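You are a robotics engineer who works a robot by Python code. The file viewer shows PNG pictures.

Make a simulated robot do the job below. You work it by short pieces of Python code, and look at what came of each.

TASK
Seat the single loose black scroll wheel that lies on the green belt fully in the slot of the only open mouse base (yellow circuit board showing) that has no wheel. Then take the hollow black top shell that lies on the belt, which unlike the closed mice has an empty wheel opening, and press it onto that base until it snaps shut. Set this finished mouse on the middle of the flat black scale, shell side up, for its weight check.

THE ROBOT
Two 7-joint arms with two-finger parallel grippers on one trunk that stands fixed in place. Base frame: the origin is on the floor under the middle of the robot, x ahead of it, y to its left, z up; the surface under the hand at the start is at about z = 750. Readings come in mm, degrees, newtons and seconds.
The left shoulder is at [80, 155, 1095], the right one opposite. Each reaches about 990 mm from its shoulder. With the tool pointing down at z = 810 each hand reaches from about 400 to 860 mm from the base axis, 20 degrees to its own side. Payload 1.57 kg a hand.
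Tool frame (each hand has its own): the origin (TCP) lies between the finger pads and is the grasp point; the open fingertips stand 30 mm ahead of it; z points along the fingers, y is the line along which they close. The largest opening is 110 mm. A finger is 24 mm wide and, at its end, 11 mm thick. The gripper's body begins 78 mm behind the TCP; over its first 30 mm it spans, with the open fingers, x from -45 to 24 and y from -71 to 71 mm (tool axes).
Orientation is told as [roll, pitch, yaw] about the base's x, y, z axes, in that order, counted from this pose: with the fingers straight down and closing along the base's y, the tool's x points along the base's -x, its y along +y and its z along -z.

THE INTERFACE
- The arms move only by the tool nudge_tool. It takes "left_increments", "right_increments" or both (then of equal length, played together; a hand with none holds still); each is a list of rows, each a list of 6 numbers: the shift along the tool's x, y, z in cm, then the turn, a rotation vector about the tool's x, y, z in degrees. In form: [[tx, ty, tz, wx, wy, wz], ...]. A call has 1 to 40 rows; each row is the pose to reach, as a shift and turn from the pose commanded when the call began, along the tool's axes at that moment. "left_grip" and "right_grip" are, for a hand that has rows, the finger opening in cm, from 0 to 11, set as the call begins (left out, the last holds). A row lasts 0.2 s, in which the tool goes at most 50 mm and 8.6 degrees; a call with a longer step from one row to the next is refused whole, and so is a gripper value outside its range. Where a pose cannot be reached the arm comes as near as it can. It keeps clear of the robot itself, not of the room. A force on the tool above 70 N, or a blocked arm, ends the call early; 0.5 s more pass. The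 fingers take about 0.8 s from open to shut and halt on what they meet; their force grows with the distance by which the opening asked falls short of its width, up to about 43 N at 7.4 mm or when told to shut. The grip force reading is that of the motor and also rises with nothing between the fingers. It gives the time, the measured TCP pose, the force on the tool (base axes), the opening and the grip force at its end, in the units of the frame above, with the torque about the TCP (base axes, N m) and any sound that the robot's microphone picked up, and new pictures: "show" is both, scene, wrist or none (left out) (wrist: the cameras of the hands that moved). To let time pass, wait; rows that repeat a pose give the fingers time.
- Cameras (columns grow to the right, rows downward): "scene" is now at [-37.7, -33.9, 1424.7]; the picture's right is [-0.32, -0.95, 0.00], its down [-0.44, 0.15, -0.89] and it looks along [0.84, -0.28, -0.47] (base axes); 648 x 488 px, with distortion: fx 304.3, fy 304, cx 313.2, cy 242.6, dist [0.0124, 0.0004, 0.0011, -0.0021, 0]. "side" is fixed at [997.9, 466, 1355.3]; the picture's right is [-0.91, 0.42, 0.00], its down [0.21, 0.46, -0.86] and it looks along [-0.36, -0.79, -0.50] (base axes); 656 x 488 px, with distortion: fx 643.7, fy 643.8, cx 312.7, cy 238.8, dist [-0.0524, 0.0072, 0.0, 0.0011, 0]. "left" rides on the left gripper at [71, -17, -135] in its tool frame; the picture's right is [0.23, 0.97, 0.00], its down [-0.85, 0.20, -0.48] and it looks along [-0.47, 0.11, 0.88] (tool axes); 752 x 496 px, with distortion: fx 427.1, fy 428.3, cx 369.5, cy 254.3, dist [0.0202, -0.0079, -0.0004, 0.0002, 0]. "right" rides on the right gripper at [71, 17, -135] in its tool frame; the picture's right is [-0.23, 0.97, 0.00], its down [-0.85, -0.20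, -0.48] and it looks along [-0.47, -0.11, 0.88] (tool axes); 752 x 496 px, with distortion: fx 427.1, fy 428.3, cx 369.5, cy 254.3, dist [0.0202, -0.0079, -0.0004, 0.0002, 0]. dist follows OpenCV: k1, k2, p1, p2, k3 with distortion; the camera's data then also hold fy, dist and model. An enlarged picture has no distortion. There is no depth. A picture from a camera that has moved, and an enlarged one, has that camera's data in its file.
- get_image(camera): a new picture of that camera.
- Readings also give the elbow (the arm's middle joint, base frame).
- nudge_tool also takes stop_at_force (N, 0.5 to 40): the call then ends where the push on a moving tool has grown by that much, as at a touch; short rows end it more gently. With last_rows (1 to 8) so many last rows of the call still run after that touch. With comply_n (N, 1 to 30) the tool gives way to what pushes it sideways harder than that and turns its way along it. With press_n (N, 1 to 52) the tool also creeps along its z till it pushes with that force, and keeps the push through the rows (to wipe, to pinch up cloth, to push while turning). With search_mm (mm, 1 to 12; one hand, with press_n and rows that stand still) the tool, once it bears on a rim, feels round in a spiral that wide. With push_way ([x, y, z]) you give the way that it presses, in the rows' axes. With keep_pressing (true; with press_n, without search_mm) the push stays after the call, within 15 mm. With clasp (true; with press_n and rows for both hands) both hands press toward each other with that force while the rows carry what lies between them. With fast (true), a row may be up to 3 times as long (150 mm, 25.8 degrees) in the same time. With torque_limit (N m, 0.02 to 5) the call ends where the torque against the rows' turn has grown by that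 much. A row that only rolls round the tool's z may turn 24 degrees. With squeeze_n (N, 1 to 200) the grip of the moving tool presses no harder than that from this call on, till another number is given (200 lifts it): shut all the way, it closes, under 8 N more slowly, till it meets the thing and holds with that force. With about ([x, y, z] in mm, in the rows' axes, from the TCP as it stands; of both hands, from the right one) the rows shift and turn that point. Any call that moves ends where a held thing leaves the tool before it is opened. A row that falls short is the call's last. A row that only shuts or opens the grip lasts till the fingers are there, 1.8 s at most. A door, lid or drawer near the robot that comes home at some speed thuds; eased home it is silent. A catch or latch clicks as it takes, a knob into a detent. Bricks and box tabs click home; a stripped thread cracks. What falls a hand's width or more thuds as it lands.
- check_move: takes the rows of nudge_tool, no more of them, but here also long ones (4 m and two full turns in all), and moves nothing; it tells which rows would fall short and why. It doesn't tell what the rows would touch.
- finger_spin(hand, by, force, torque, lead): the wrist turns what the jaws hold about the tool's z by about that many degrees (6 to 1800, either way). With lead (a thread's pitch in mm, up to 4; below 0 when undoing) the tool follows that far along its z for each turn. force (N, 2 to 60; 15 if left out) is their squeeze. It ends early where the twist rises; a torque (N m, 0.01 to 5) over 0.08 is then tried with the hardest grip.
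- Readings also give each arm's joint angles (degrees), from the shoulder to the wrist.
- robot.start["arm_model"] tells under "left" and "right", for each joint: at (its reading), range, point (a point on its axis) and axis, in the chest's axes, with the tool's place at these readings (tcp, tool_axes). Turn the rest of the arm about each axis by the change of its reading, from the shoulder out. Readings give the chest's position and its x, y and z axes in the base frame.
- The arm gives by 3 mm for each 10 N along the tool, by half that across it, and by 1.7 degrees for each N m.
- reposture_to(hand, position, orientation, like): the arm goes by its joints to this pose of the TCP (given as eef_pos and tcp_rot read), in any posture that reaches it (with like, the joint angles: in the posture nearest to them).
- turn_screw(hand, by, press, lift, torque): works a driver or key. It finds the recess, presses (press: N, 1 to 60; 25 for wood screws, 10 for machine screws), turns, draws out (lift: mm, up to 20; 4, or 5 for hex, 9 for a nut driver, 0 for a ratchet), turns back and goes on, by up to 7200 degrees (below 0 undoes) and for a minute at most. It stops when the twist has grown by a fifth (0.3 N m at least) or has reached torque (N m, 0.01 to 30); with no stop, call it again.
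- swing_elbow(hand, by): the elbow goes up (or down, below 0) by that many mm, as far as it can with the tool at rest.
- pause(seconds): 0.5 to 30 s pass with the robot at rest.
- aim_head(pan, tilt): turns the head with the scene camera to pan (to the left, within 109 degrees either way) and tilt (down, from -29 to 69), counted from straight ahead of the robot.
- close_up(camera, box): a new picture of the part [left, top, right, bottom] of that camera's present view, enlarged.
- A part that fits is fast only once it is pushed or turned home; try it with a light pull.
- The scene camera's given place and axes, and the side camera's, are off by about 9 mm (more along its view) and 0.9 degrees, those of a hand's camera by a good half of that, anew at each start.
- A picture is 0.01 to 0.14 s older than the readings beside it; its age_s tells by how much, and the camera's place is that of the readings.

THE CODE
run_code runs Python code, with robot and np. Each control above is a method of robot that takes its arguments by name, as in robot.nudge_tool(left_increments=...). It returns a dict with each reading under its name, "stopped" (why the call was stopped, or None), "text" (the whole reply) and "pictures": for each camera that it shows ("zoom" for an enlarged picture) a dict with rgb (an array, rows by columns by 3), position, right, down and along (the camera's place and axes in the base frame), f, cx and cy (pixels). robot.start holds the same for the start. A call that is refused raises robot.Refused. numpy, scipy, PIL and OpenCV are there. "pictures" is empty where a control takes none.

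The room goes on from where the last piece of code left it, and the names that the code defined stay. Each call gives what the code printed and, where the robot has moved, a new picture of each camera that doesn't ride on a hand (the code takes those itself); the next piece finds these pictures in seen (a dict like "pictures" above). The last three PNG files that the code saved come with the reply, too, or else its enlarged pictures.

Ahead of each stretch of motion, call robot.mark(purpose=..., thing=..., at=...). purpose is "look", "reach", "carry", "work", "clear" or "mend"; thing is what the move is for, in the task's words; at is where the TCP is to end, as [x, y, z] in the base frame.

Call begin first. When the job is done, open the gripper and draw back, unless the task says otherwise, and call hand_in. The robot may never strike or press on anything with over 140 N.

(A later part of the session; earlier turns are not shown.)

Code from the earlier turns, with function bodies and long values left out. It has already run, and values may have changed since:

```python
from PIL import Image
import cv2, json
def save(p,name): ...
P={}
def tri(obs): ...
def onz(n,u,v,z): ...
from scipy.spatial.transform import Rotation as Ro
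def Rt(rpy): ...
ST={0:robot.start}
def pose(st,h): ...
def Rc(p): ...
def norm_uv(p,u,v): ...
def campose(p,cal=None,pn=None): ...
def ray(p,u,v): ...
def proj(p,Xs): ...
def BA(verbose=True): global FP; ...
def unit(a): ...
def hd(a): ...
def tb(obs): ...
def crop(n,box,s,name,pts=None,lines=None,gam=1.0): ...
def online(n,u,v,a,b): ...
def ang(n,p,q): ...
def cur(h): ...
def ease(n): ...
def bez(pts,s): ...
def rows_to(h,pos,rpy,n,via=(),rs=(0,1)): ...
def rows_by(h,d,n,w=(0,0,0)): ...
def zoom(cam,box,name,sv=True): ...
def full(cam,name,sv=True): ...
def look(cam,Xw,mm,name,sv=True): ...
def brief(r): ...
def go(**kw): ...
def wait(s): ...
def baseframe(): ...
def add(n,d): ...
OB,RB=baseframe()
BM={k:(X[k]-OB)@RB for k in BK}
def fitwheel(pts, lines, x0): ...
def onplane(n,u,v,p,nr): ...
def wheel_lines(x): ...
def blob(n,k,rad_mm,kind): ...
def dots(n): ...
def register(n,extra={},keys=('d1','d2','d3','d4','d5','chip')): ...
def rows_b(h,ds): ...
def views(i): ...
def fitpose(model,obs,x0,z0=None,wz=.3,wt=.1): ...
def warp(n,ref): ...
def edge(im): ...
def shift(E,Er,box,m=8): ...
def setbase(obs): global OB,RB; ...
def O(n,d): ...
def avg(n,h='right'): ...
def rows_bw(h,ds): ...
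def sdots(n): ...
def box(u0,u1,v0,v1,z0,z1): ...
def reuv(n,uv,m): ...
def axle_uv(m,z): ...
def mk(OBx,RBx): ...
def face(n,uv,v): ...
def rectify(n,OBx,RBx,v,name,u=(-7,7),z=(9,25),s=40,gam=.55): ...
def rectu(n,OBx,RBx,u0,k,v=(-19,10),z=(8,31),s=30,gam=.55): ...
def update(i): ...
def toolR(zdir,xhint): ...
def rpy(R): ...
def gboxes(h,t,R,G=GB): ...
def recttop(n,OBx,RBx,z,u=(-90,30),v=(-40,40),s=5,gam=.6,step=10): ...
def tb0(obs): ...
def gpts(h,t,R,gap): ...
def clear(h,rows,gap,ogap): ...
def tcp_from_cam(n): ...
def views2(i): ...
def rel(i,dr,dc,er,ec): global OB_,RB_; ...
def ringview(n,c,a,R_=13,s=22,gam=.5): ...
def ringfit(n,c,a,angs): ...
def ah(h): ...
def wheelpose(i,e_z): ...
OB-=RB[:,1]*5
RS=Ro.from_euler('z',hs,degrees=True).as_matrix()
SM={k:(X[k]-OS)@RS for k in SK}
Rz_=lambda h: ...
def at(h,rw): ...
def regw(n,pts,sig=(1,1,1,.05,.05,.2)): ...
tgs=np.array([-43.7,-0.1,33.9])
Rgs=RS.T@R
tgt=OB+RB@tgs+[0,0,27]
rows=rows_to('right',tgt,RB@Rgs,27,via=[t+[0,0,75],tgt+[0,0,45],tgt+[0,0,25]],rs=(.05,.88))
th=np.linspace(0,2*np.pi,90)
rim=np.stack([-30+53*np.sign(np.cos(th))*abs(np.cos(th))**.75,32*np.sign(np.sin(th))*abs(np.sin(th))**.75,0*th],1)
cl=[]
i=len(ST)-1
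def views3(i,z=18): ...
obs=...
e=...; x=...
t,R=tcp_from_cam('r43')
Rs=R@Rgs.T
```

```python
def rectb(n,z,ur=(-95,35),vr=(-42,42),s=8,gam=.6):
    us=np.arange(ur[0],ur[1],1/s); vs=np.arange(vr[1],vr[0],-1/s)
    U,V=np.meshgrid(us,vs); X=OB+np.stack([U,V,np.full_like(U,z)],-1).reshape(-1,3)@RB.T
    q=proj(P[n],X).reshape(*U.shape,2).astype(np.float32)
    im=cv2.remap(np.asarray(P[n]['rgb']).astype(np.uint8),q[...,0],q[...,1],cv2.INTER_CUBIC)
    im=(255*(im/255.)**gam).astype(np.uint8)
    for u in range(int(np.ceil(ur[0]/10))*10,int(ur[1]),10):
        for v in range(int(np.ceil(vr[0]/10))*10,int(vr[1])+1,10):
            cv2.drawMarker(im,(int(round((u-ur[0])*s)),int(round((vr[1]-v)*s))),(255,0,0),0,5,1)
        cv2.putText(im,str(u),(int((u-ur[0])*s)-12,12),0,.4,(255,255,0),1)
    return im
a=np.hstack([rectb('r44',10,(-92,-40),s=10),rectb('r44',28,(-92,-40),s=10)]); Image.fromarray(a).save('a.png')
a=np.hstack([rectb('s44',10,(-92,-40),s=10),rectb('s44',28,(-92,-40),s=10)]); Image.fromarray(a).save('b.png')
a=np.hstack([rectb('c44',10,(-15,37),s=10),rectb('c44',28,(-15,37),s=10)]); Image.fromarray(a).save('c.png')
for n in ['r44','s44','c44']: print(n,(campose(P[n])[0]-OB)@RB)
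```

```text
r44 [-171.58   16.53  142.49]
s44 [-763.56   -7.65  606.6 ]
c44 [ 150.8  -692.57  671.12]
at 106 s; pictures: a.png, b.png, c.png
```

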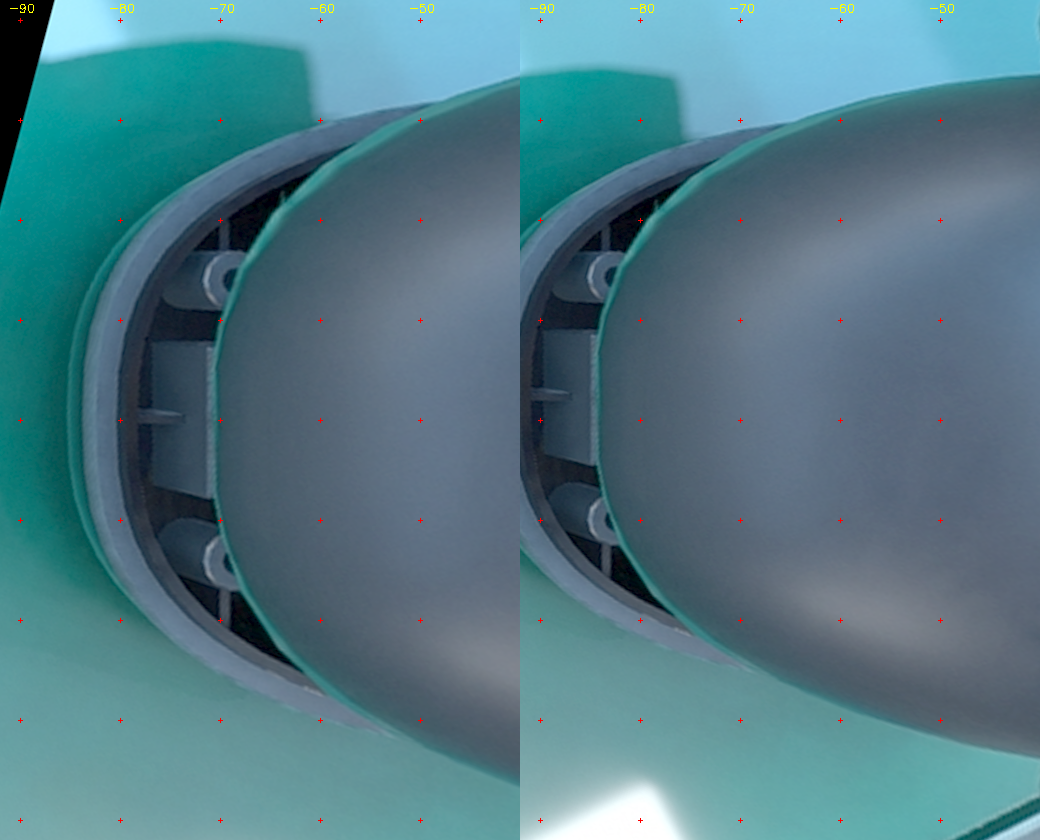

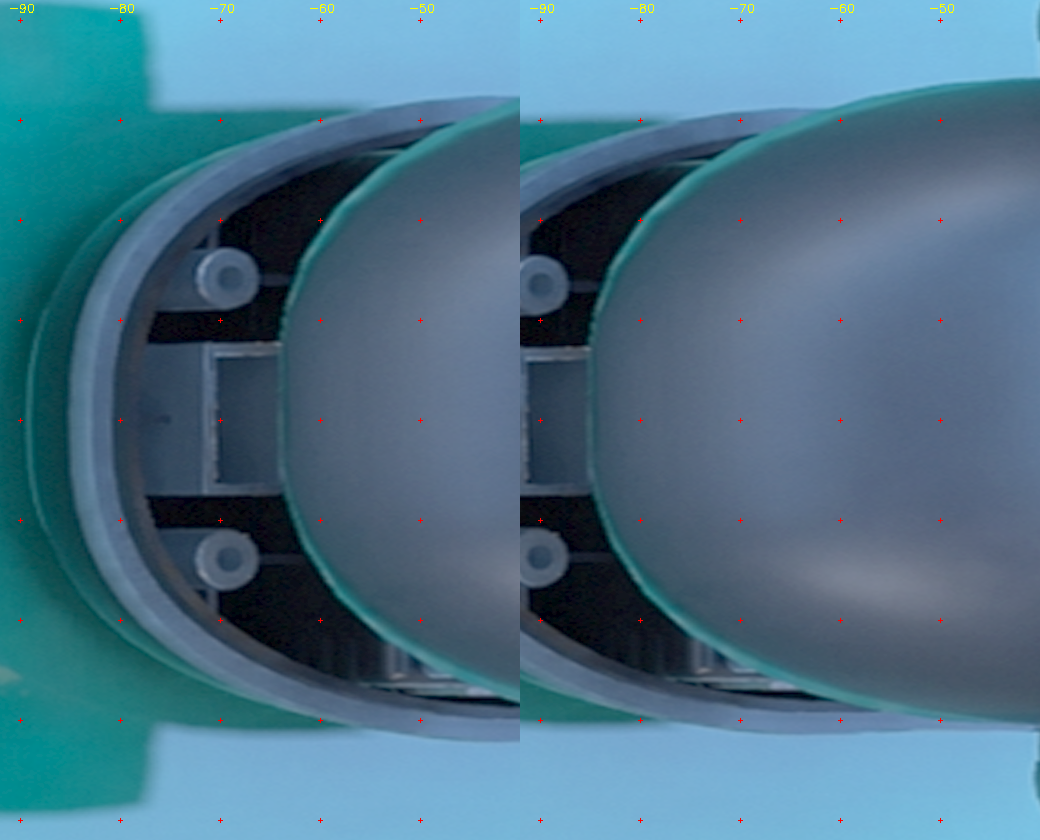

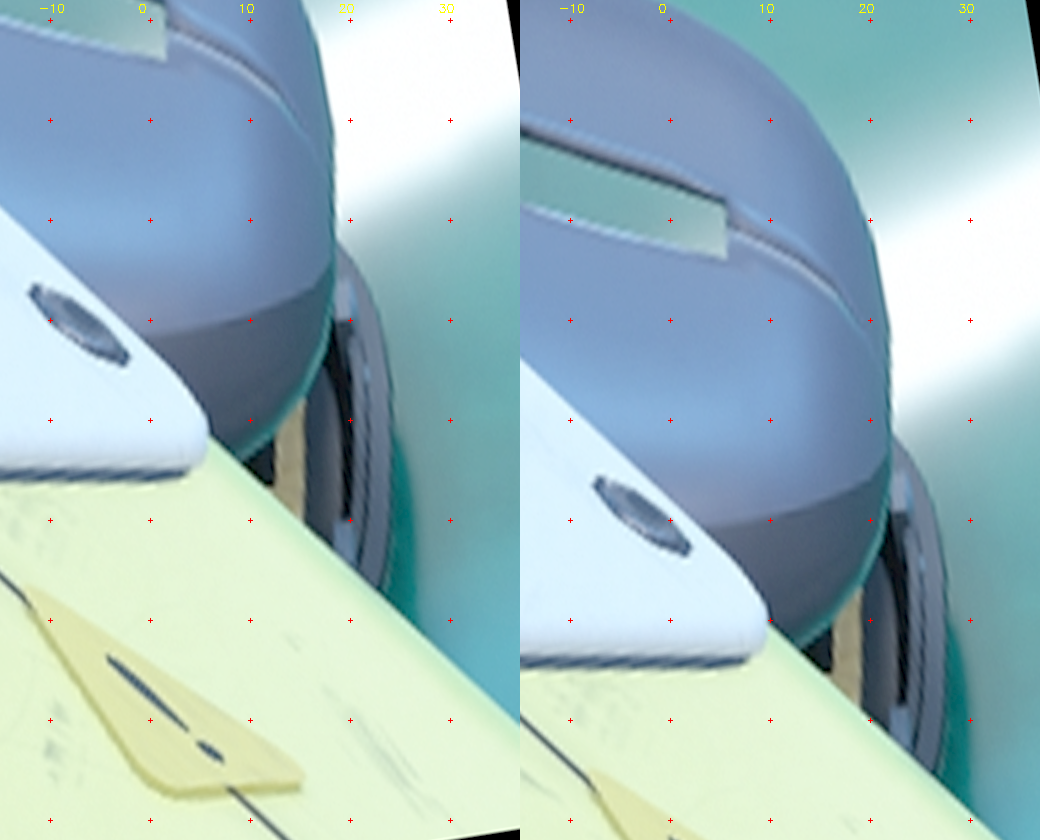

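```python
robot.mark(purpose="carry",thing="top shell onto the mouse base",at=[float(v) for v in OB+RB@tgs+[0,0,11]])
ds=[[0.6,-0.8,-1.5],[1.3,-1.6,-4],[1.6,-2.0,-7],[1.6,-2.0,-9.5],[1.6,-2.0,-11],[1.6,-2.0,-12],[1.6,-2.0,-12.5]]
r=go(right_increments=rows_b('right',ds),stop_at_force=3)
views3(45,z=22)
```

```text
time: 108.1
left_eef_pos: [609.6, 230.5, 927.3]
left_tcp_rot: [-0.4, 5.2, 35.0]
left_ft_force: [-0.3, 0.5, -0.6]
left_torque: [-0.03, 0.0, 0.02]
left_finger_gap: 85.9
left_grasp_force: 0.0
left_joint angles: [1.7, 36.6, -8.9, 95.6, -1.4, 51.1, 27.3]
right_eef_pos: [677.1, -174.2, 797.9]
right_tcp_rot: [0.1, -27.0, -116.9]
right_ft_force: [0.1, 0.4, 0.1]
right_torque: [0.0, 0.01, 0.0]
right_finger_gap: 63.0
right_grasp_force: 25.5
right_joint angles: [-33.2, 80.0, -57.8, 69.9, 28.3, 64.7, 106.9]
right joints allow a turn about the tool's z of: [80.0, -320.0]
at 108 s; pictures: scene, side, r.png, s.png, c.png
```

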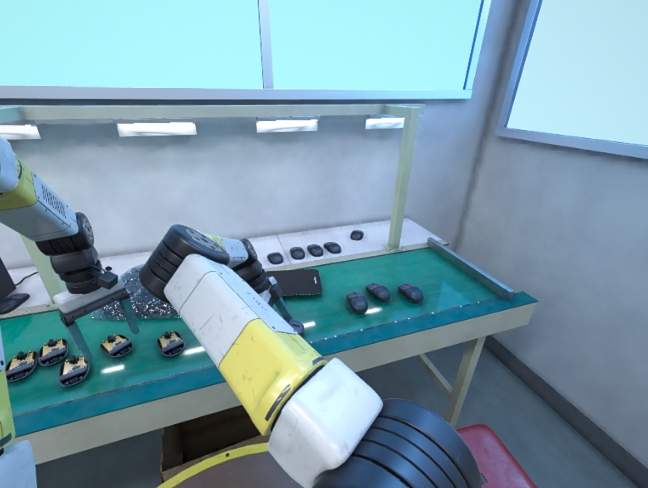

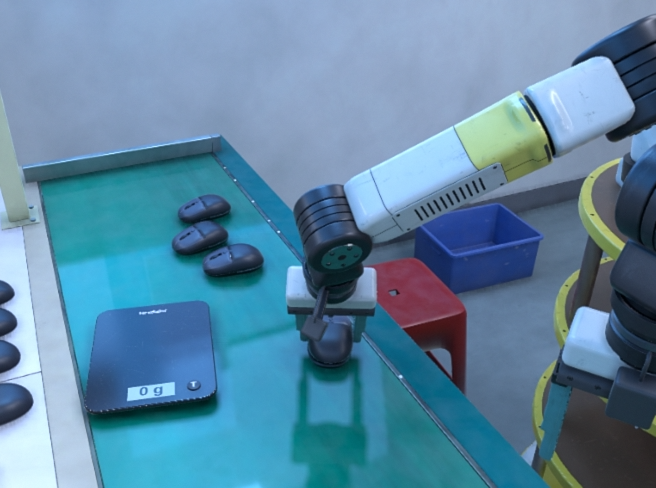

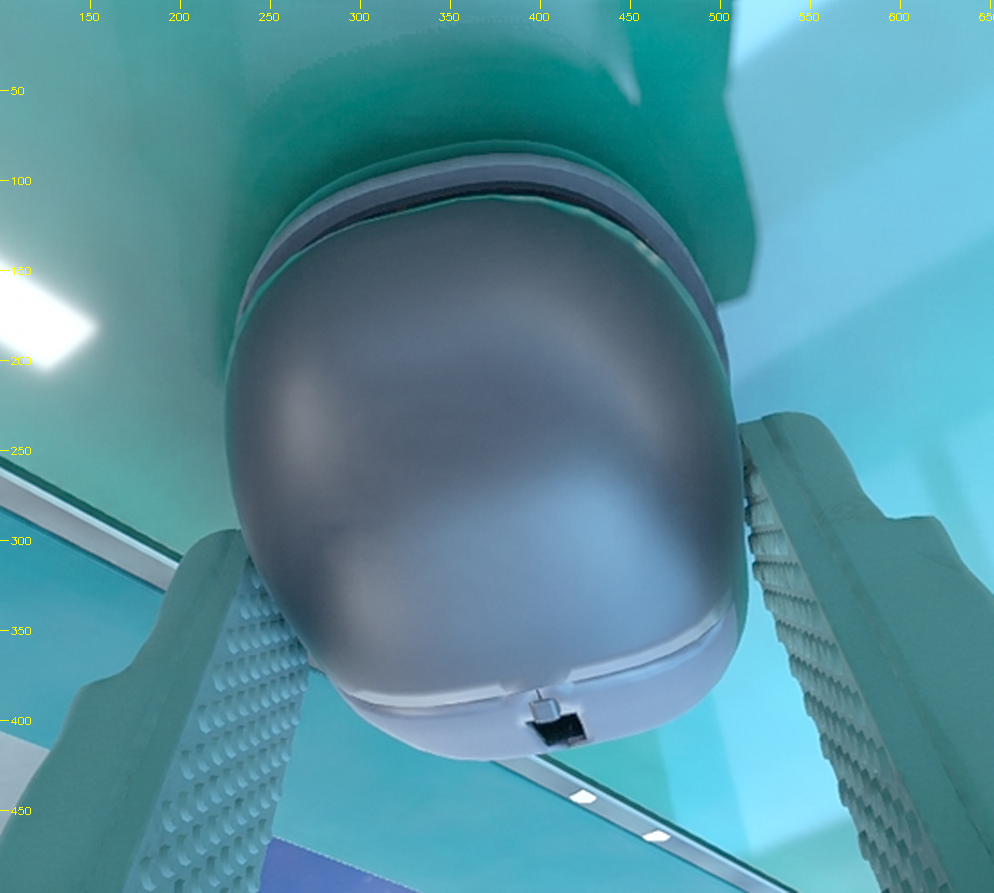

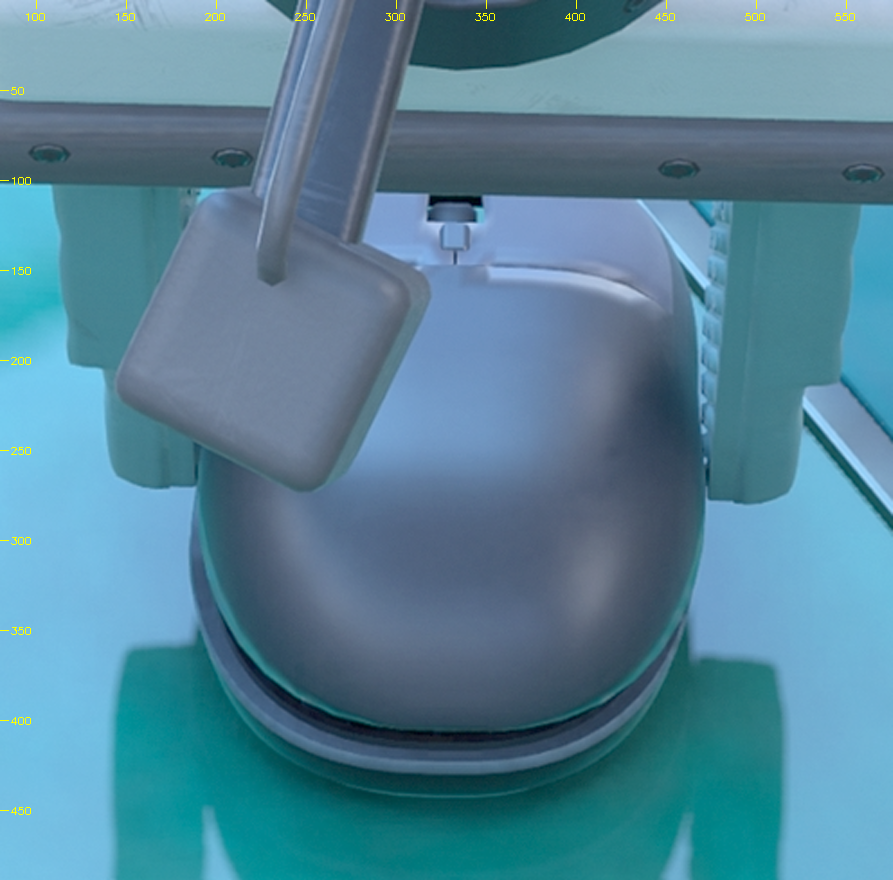

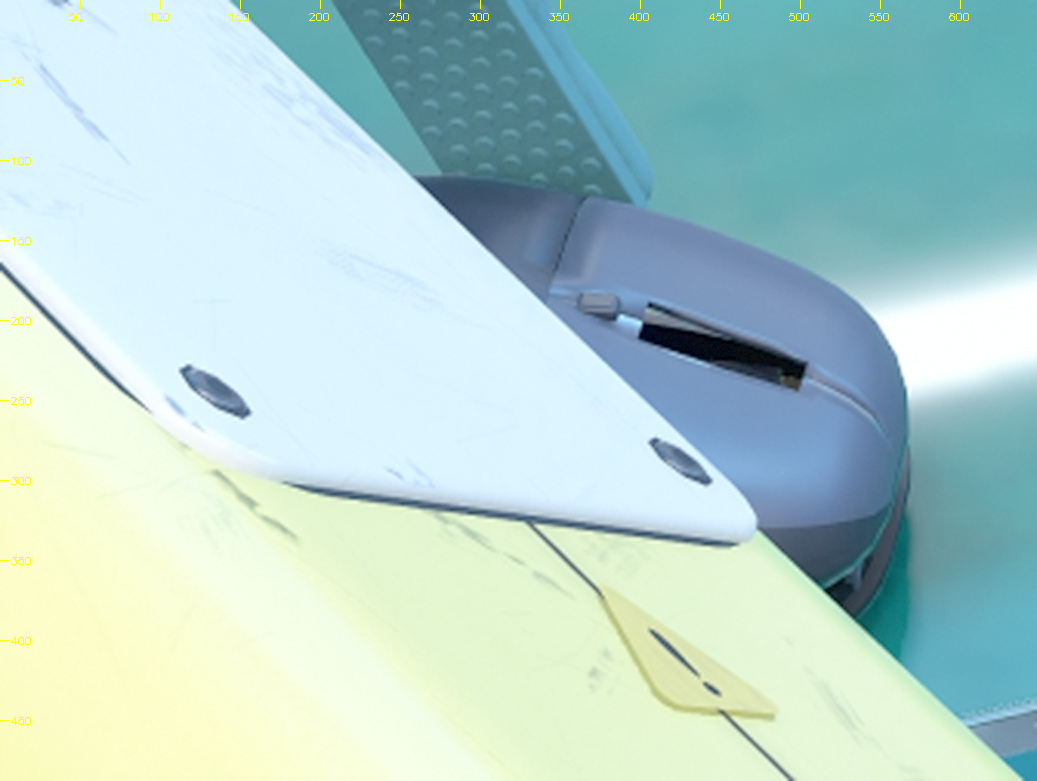

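```python
print(tb([('s45',332.5,130.5),('c45',374,188)]), SM['dpi'])
print(tb([('s45',317.5,123),('c45',406,187.5)]),tb([('s45',348,124),('c45',399.5,210)]))
a=np.hstack([rectb('s45',10,(-92,-30),s=9),rectb('s45',15.3,(-92,-30),s=9)]); Image.fromarray(a).save('b.png')
a=np.hstack([rectb('c45',10,(-15,37),s=10),rectb('c45',15.3,(-15,37),s=10)]); Image.fromarray(a).save('c.png')
crop('s45',[290,95,380,155],10,'a',gam=.6)
```

```text
(array([-17.33,  -0.89,  40.86]), [0.12, 0.12]) [-16.89  -0.1   25.22]
(array([-11.22,   2.79,  38.46]), [0.04, 0.04]) (array([-11.16,  -4.29,  38.36]), [0.09, 0.09])
at 108 s; pictures: b.png, c.png, a.png
```

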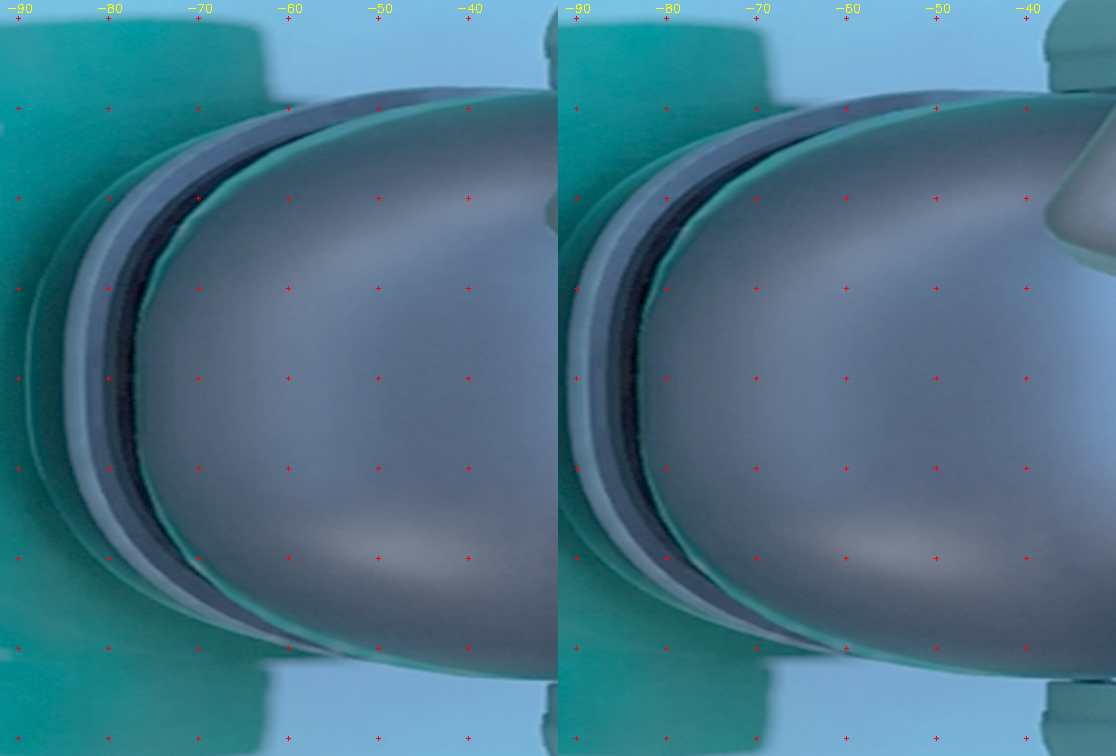

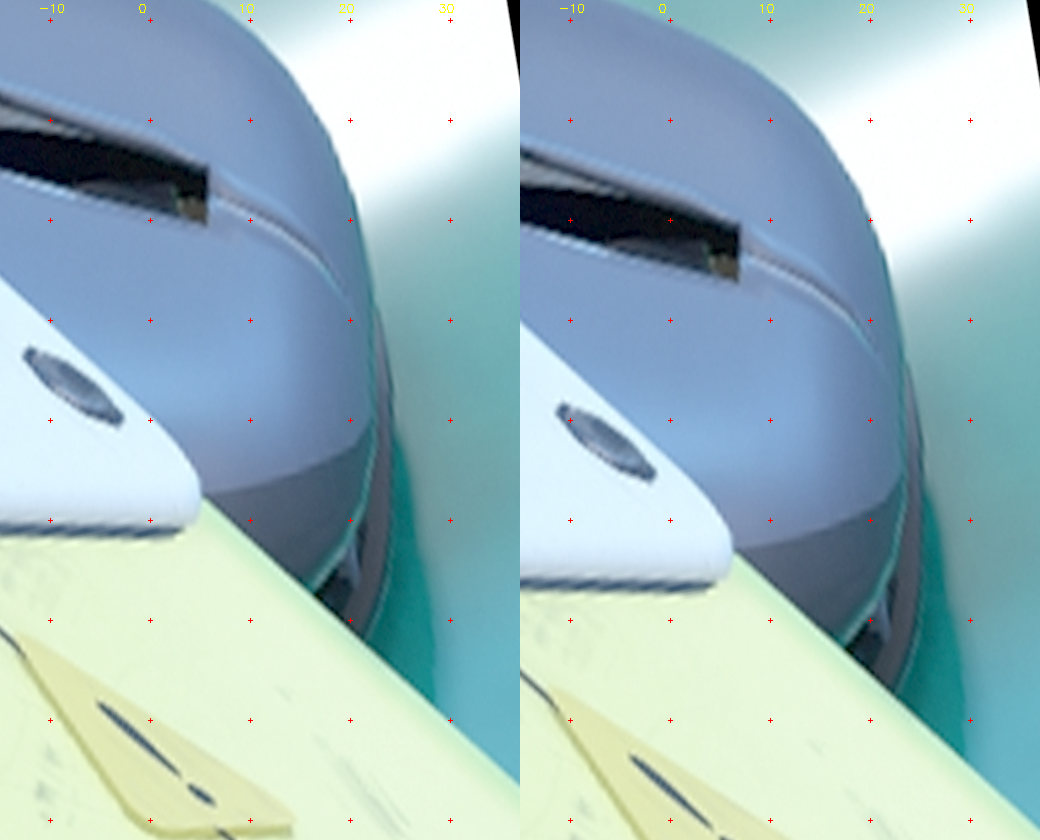

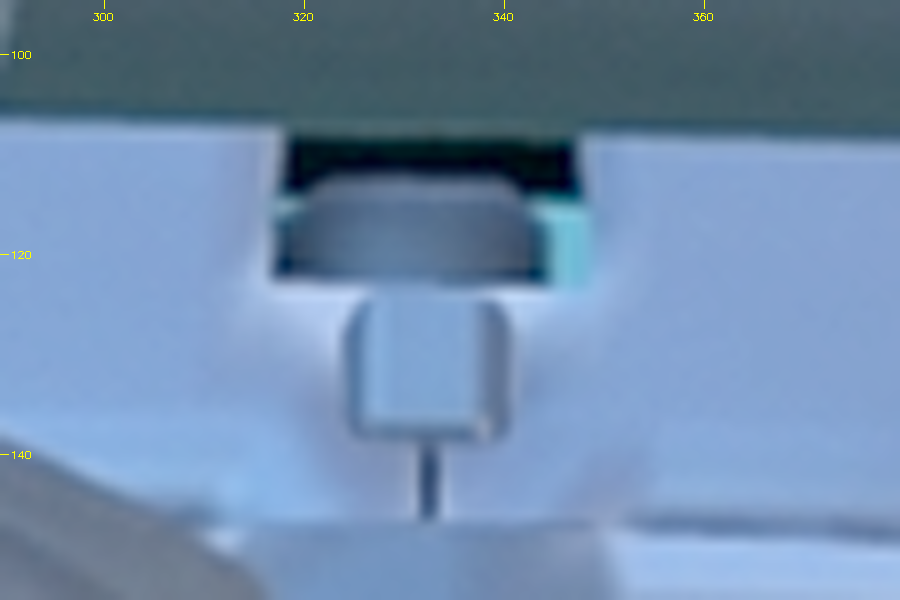

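```python
ds=[[0.2,0.4,-0.5],[0.3,0.6,-1.2]]+[[0.3,0.6,-z] for z in np.arange(1.8,6.1,0.6)]
r=go(right_increments=rows_b('right',ds),stop_at_force=3)
print(r['stopped'])
views3(46,z=22)
```

```text
time: 110.9
left_eef_pos: [609.6, 230.5, 927.3]
left_tcp_rot: [-0.4, 5.2, 35.0]
left_ft_force: [0.8, -0.2, 0.8]
left_torque: [-0.01, 0.01, 0.0]
left_finger_gap: 85.9
left_grasp_force: 0.1
left_joint angles: [1.7, 36.6, -8.9, 95.6, -1.4, 51.1, 27.3]
right_eef_pos: [677.3, -175.9, 792.5]
right_tcp_rot: [0.1, -27.0, -117.0]
right_ft_force: [0.5, 0.5, 1.1]
right_torque: [-0.06, -0.04, -0.01]
right_finger_gap: 63.0
right_grasp_force: 25.8
right_joint angles: [-32.9, 80.5, -57.6, 69.4, 28.3, 64.5, 107.1]
right joints allow a turn about the tool's z of: [80.0, -320.0]
stopped in row 10 (right hand): the force on the tool changed by as much as was asked; the commanded pose now lies on the row's line, as far along as the tool got
stopped in row 10 (right hand): the force on the tool changed by as much as was asked; the commanded pose now lies on the row's line, as far along as the tool got
at 111 s; pictures: scene, side, r.png, s.png, c.png
```

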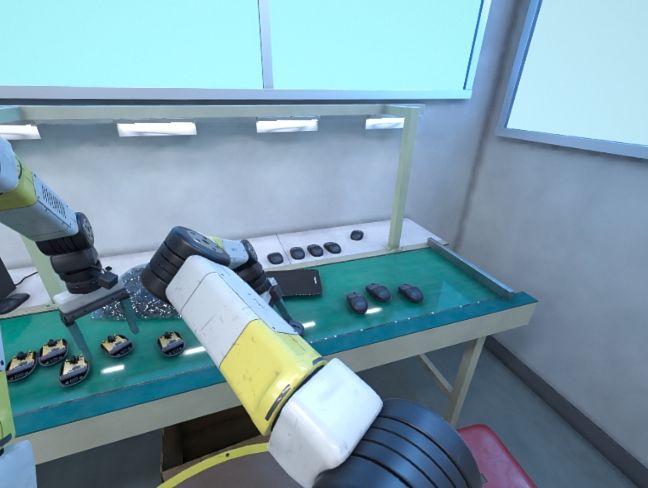

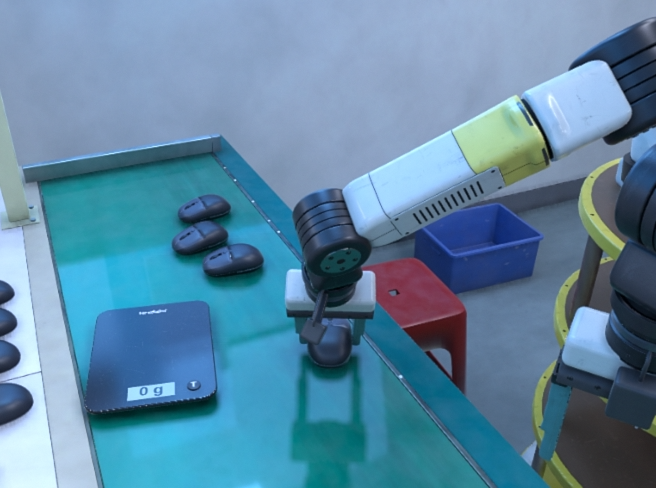

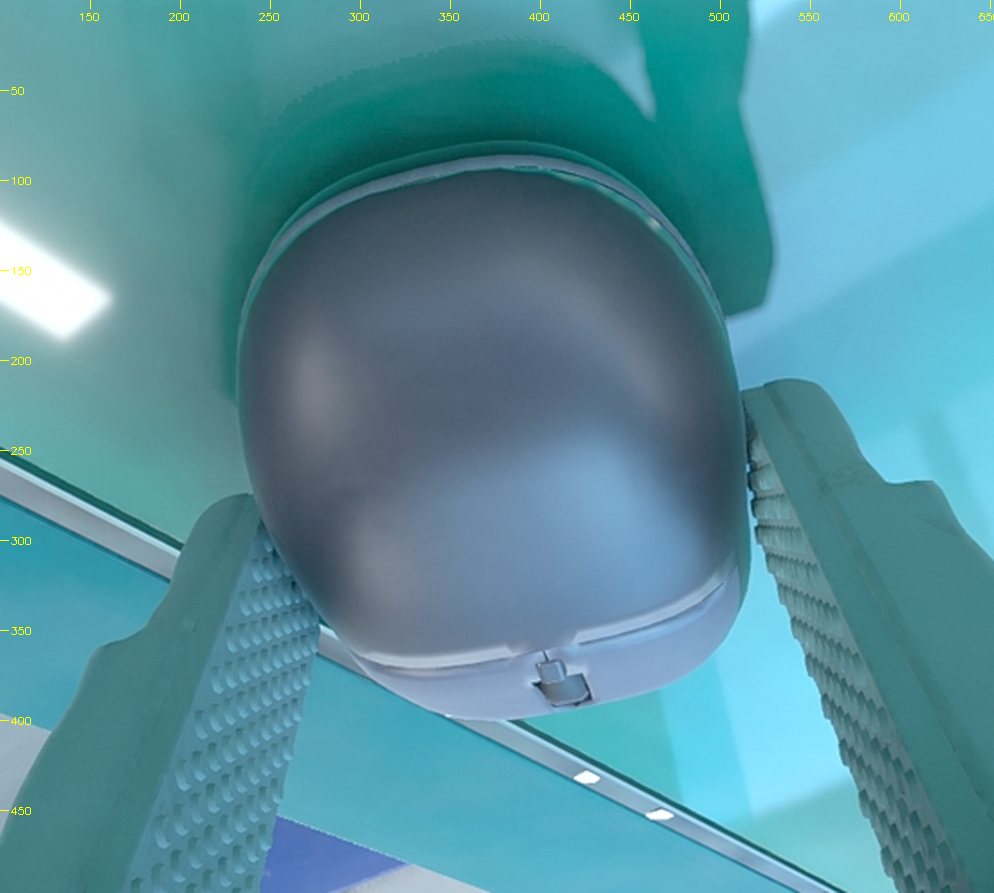

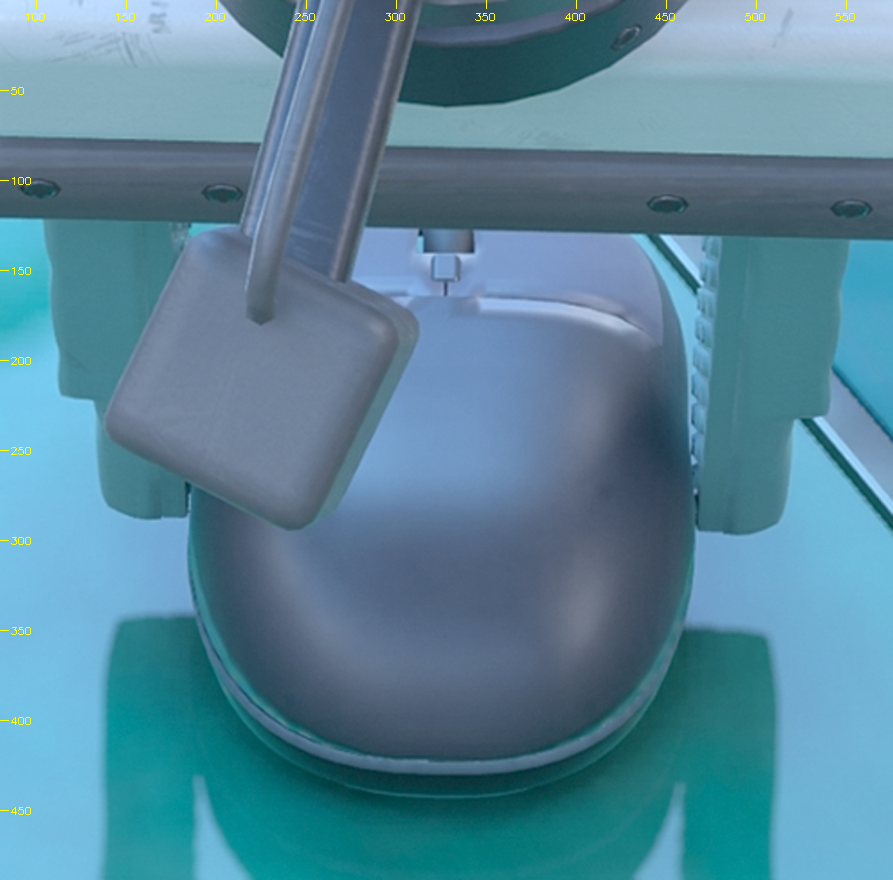

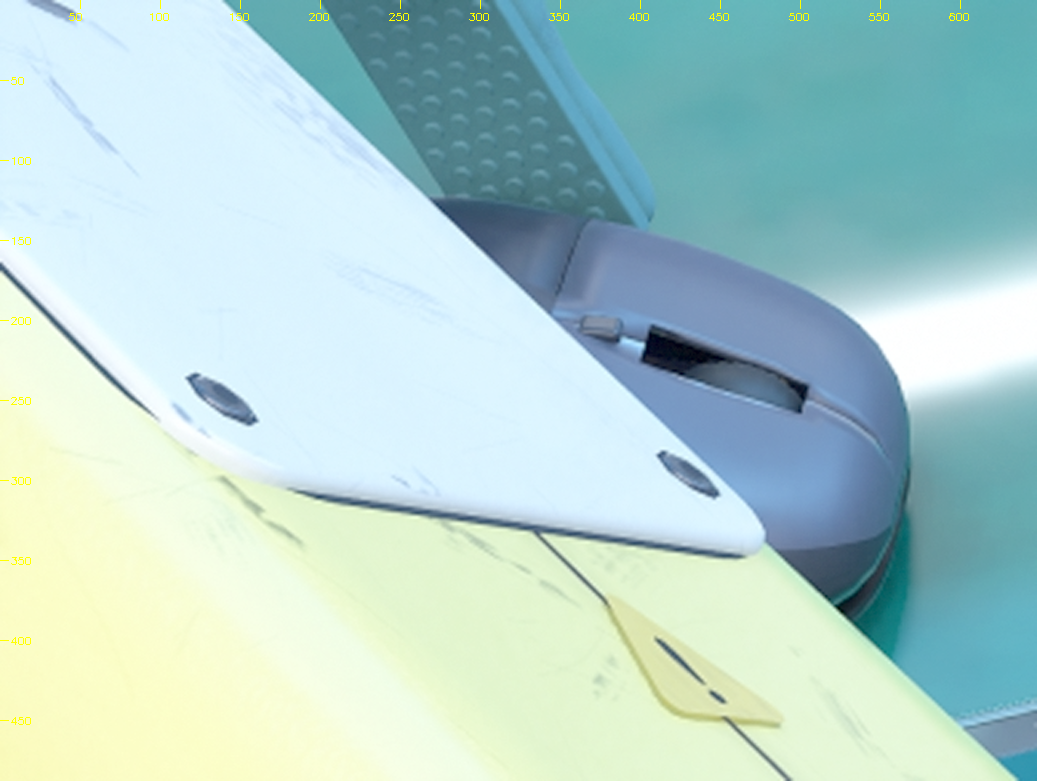

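```python
print(tb([('s46',327.5,148),('c46',375.5,202.5)]), SM['dpi'])
print(r['text'])
look('scene',[730,-451,775],140,'cm_c',False); look('side',[730,-451,775],150,'cm_s',False)
crop('cm_c',[0,0,648,488],1.5,'a',gam=.65); crop('cm_s',[0,0,648,488],1.5,'b',gam=.65)
look('left',OB+RB@[-30,0,15],250,'l46',False); crop('l46',[0,0,752,496],1.3,'c',gam=.65)
```

```text
(array([-17.38,   0.23,  35.82]), [0.11, 0.11]) [-16.89  -0.1   25.22]
time: 110.9
left_eef_pos: [609.6, 230.5, 927.3]
left_tcp_rot: [-0.4, 5.2, 35.0]
left_ft_force: [0.8, -0.2, 0.8]
left_torque: [-0.01, 0.01, 0.0]
left_finger_gap: 85.9
left_grasp_force: 0.1
left_joint angles: [1.7, 36.6, -8.9, 95.6, -1.4, 51.1, 27.3]
left_elbow: [343.0, 213.5, 1379.2]
right_eef_pos: [677.3, -175.9, 792.5]
right_tcp_rot: [0.1, -27.0, -117.0]
right_ft_force: [0.5, 0.5, 1.1]
right_torque: [-0.06, -0.04, -0.01]
right_finger_gap: 63.0
right_grasp_force: 25.8
right_joint angles: [-32.9, 80.5, -57.6, 69.4, 28.3, 64.5, 107.1]
right_elbow: [423.3, 21.1, 1171.4]
right joints allow a turn about the tool's z of: [80.0, -320.0]
chest position: [85.1, 0.8, 1094.3]
chest axes: [[1.0, 0.0, -0.004], [0.0, 1.0, -0.0007], [0.004, 0.0007, 1.0]]
head pan, tilt: [-18.6, 27.5]
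stopped in row 10 (right hand): the force on the tool changed by as much as was asked; the commanded pose now lies on the row's line, as far along as the tool got
Traceback (most recent call last):
  File "code99", line 5, in <module>
    look('left',OB+RB@[-30,0,15],250,'l46',False); crop('l46',[0,0,752,496],1.3,'c',gam=.65)
    ~~~~^^^^^^^^^^^^^^^^^^^^^^^^^^^^^^^^^^^^^^^^^
  File "code14", line 57, in look
    return zoom(cam,[max(0,u-w),max(0,v-h),min(W,u+w),min(H,v+h)],name,sv)
  File "code14", line 46, in zoom
    r=robot.close_up(camera=cam,box=[int(round(b)) for b in box])
Refused: -149 is not a number from 0 to 496
at 111 s; pictures: a.png, b.png
```

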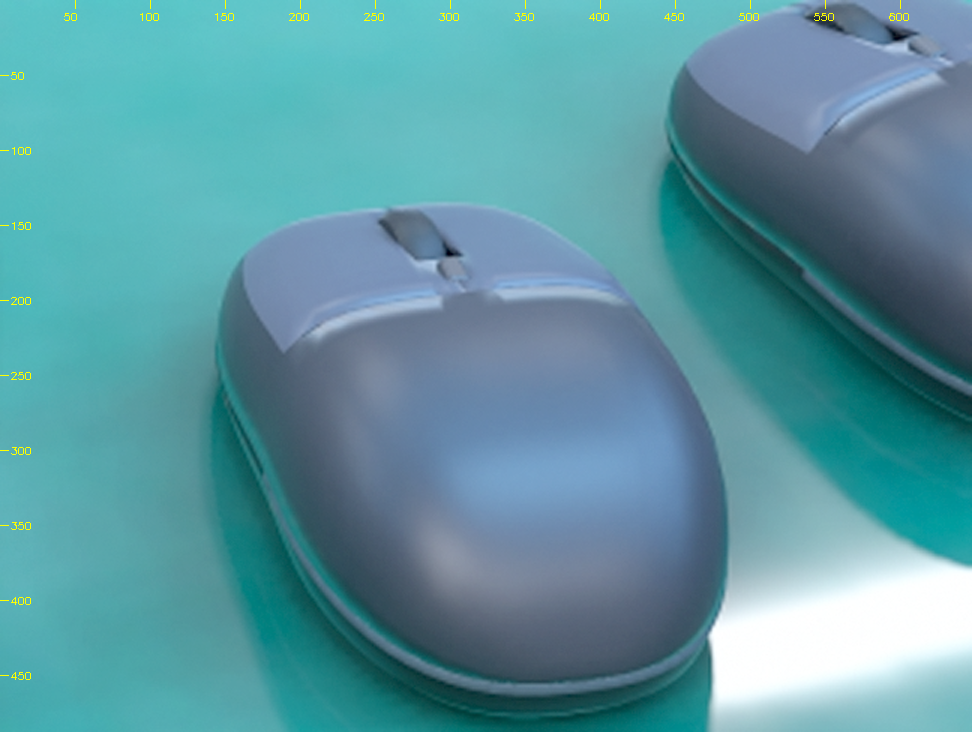

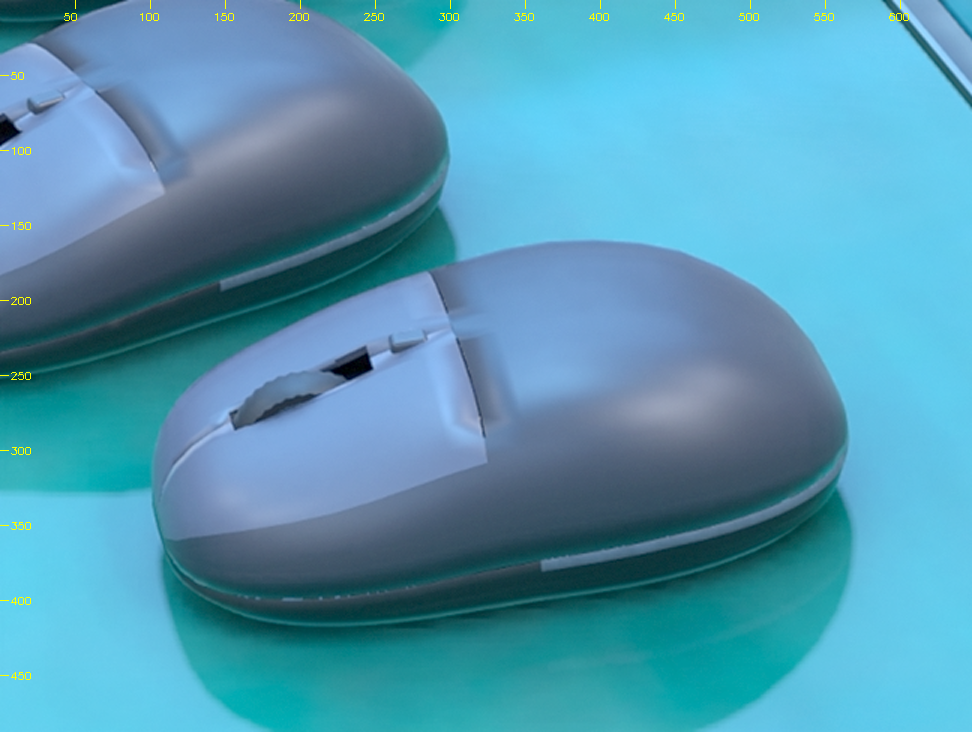

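```python
crop('cm_s',[135,165,345,325],5,'a',gam=.6); crop('cm_c',[170,120,440,250],4,'b',gam=.6); crop('c46',[340,120,590,400],3.5,'c',gam=.55)
```

```text
at 111 s; pictures: a.png, b.png, c.png
```

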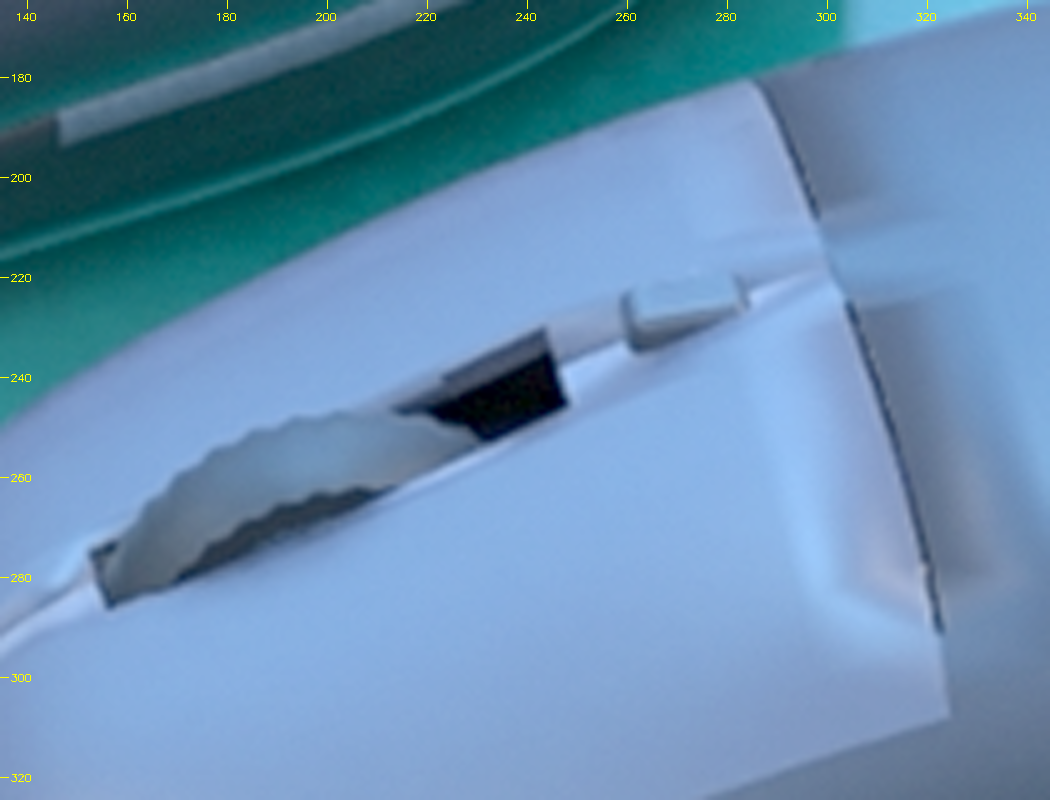

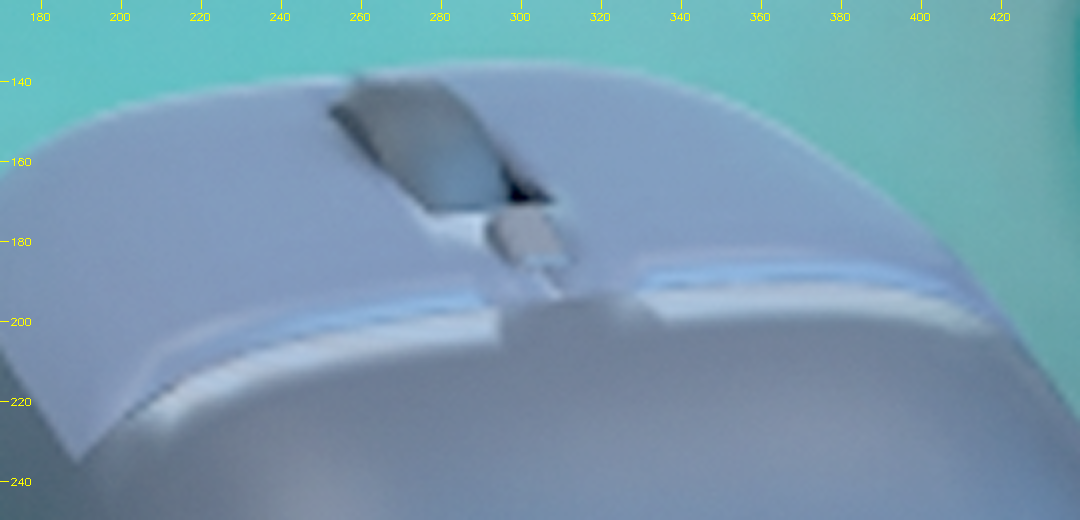

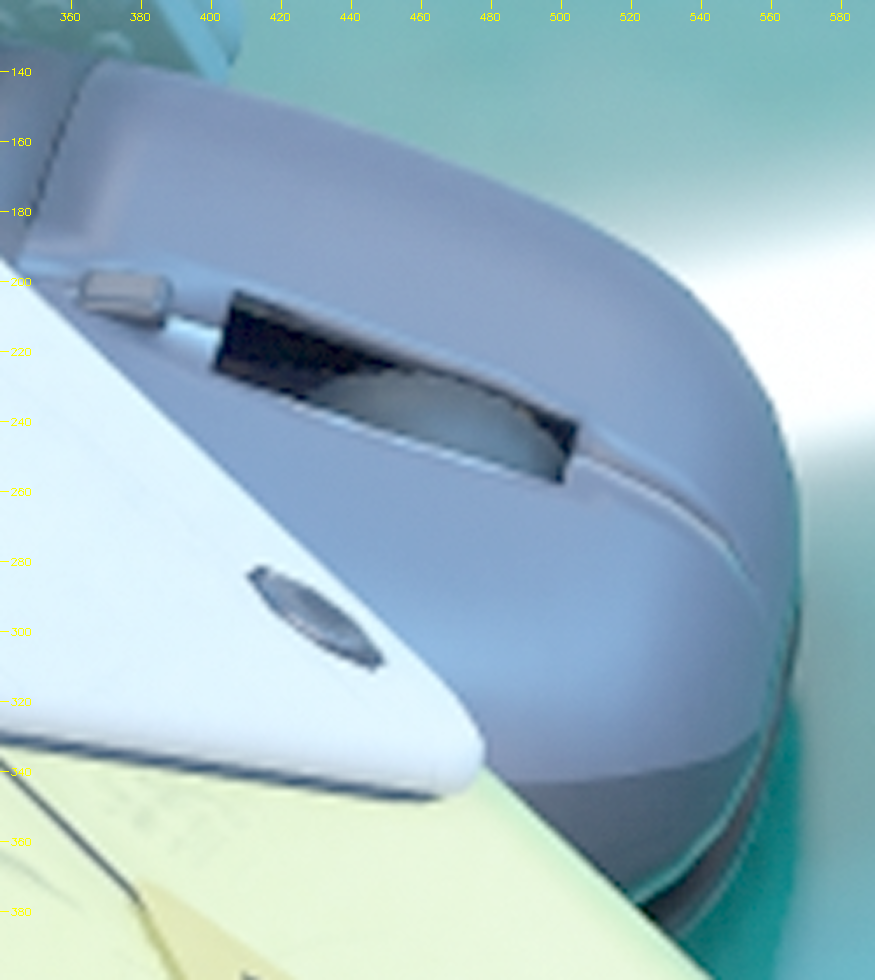

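```python
ob=O('cm_s',dict(dpi=(271,225),oR2=(248.3,245.8),oR1=(244,230),oF2=(155.8,286.5),oF1=(152,274.5),sc2=(324.5,307.7)))+O('cm_c',dict(dpi=(303,178),oF2=(251.5,147.5),oR1=(309.5,170),oR2=(277,173.2),sc2=(189,235.5)))
x,e=fitpose(SM,ob,np.r_[745,-455,760,0,0,-15],z0=760,wz=10,wt=10); print(x,e)
Oc=np.r_[x[:2],OB[2]]; Rc_=Rz_(x[5])
for k in ['dpi','oR2','oR1','oF2','sc2']:
    X,er=tri([(n,u,v) for kk,n,u,v in ob if kk==k]); print(k,(X-Oc)@Rc_,er,SM[k])
ob2=O('c46',dict(dpi=(375.5,202.5),oR2=(406.5,202.5),oR1=(401,226),oF2=(506,240),oF1=(501,258.5)))+O('s46',dict(dpi=(327.5,148),oR2=(312,139.5),oR1=(343.5,140.5)))
x2,e=fitpose(SM,ob2,np.r_[OB+[0,0,11],0,0,-117],z0=760,wz=10,wt=10); print((x2[:3]-OB)@RB,x2[3:],e)
# side elevation of the closed mouse through its centre plane and near side
def elev(n,Ox,Rx,v,ur=(-90,30),zr=(-5,45),s=8,gam=.55):
    U,Z=np.meshgrid(np.arange(ur[0],ur[1],1/s),np.arange(zr[1],zr[0],-1/s))
    V=v(U) if callable(v) else np.full_like(U,v)
    q=proj(P[n],Ox+np.stack([U,V,Z],-1).reshape(-1,3)@Rx.T).reshape(*U.shape,2).astype(np.float32)
    im=cv2.remap(np.asarray(P[n]['rgb']).astype(np.uint8),q[...,0],q[...,1],cv2.INTER_CUBIC); im=(255*(im/255.)**gam).astype(np.uint8)
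    for u in range(int(np.ceil(ur[0]/10))*10,int(ur[1]),10):
        cv2.putText(im,str(u),(int((u-ur[0])*s)-12,12),0,.4,(255,255,0),1)
        for z in range(0,int(zr[1]),10): cv2.drawMarker(im,(int(round((u-ur[0])*s)),int(round((zr[1]-z)*s))),(255,0,0),0,5,1)
    cv2.circle(im,(int((0-ur[0])*s),int((zr[1]-18.4)*s)),int(11.4*s),(255,80,80),1)
    return im
Image.fromarray(np.vstack([elev('cm_s',Oc,Rc_,3),elev('c46',OB,RB,-3)])).save('a.png')
Image.fromarray(np.vstack([elev('cm_s',Oc,Rc_,32),elev('cm_s',Oc,Rc_,26)])).save('b.png')
```

```text
[ 759.33 -455.13  757.25   -0.64    1.64   -8.31] 0.49841492275964516
dpi [-16.11   0.18  33.99] [0.14, 0.14] [-16.89  -0.1   25.22]
oR2 [-10.14   4.16  31.63] [0.03, 0.03] [-10.95   3.74  22.8 ]
oR1 [-10.3   -3.35  31.58] [0.11, 0.11] [-10.92  -3.75  22.95]
oF2 [11.33  2.97 23.49] [0.36, 0.36] [10.81  3.12 15.64]
sc2 [-23.12  28.13  27.02] [0.08, 0.08] [-23.42  27.92  18.16]
[ 0.03  0.18 10.81] [  -0.37   -0.96 -116.82] 0.48163801101191844
at 111 s; pictures: a.png, b.png
```

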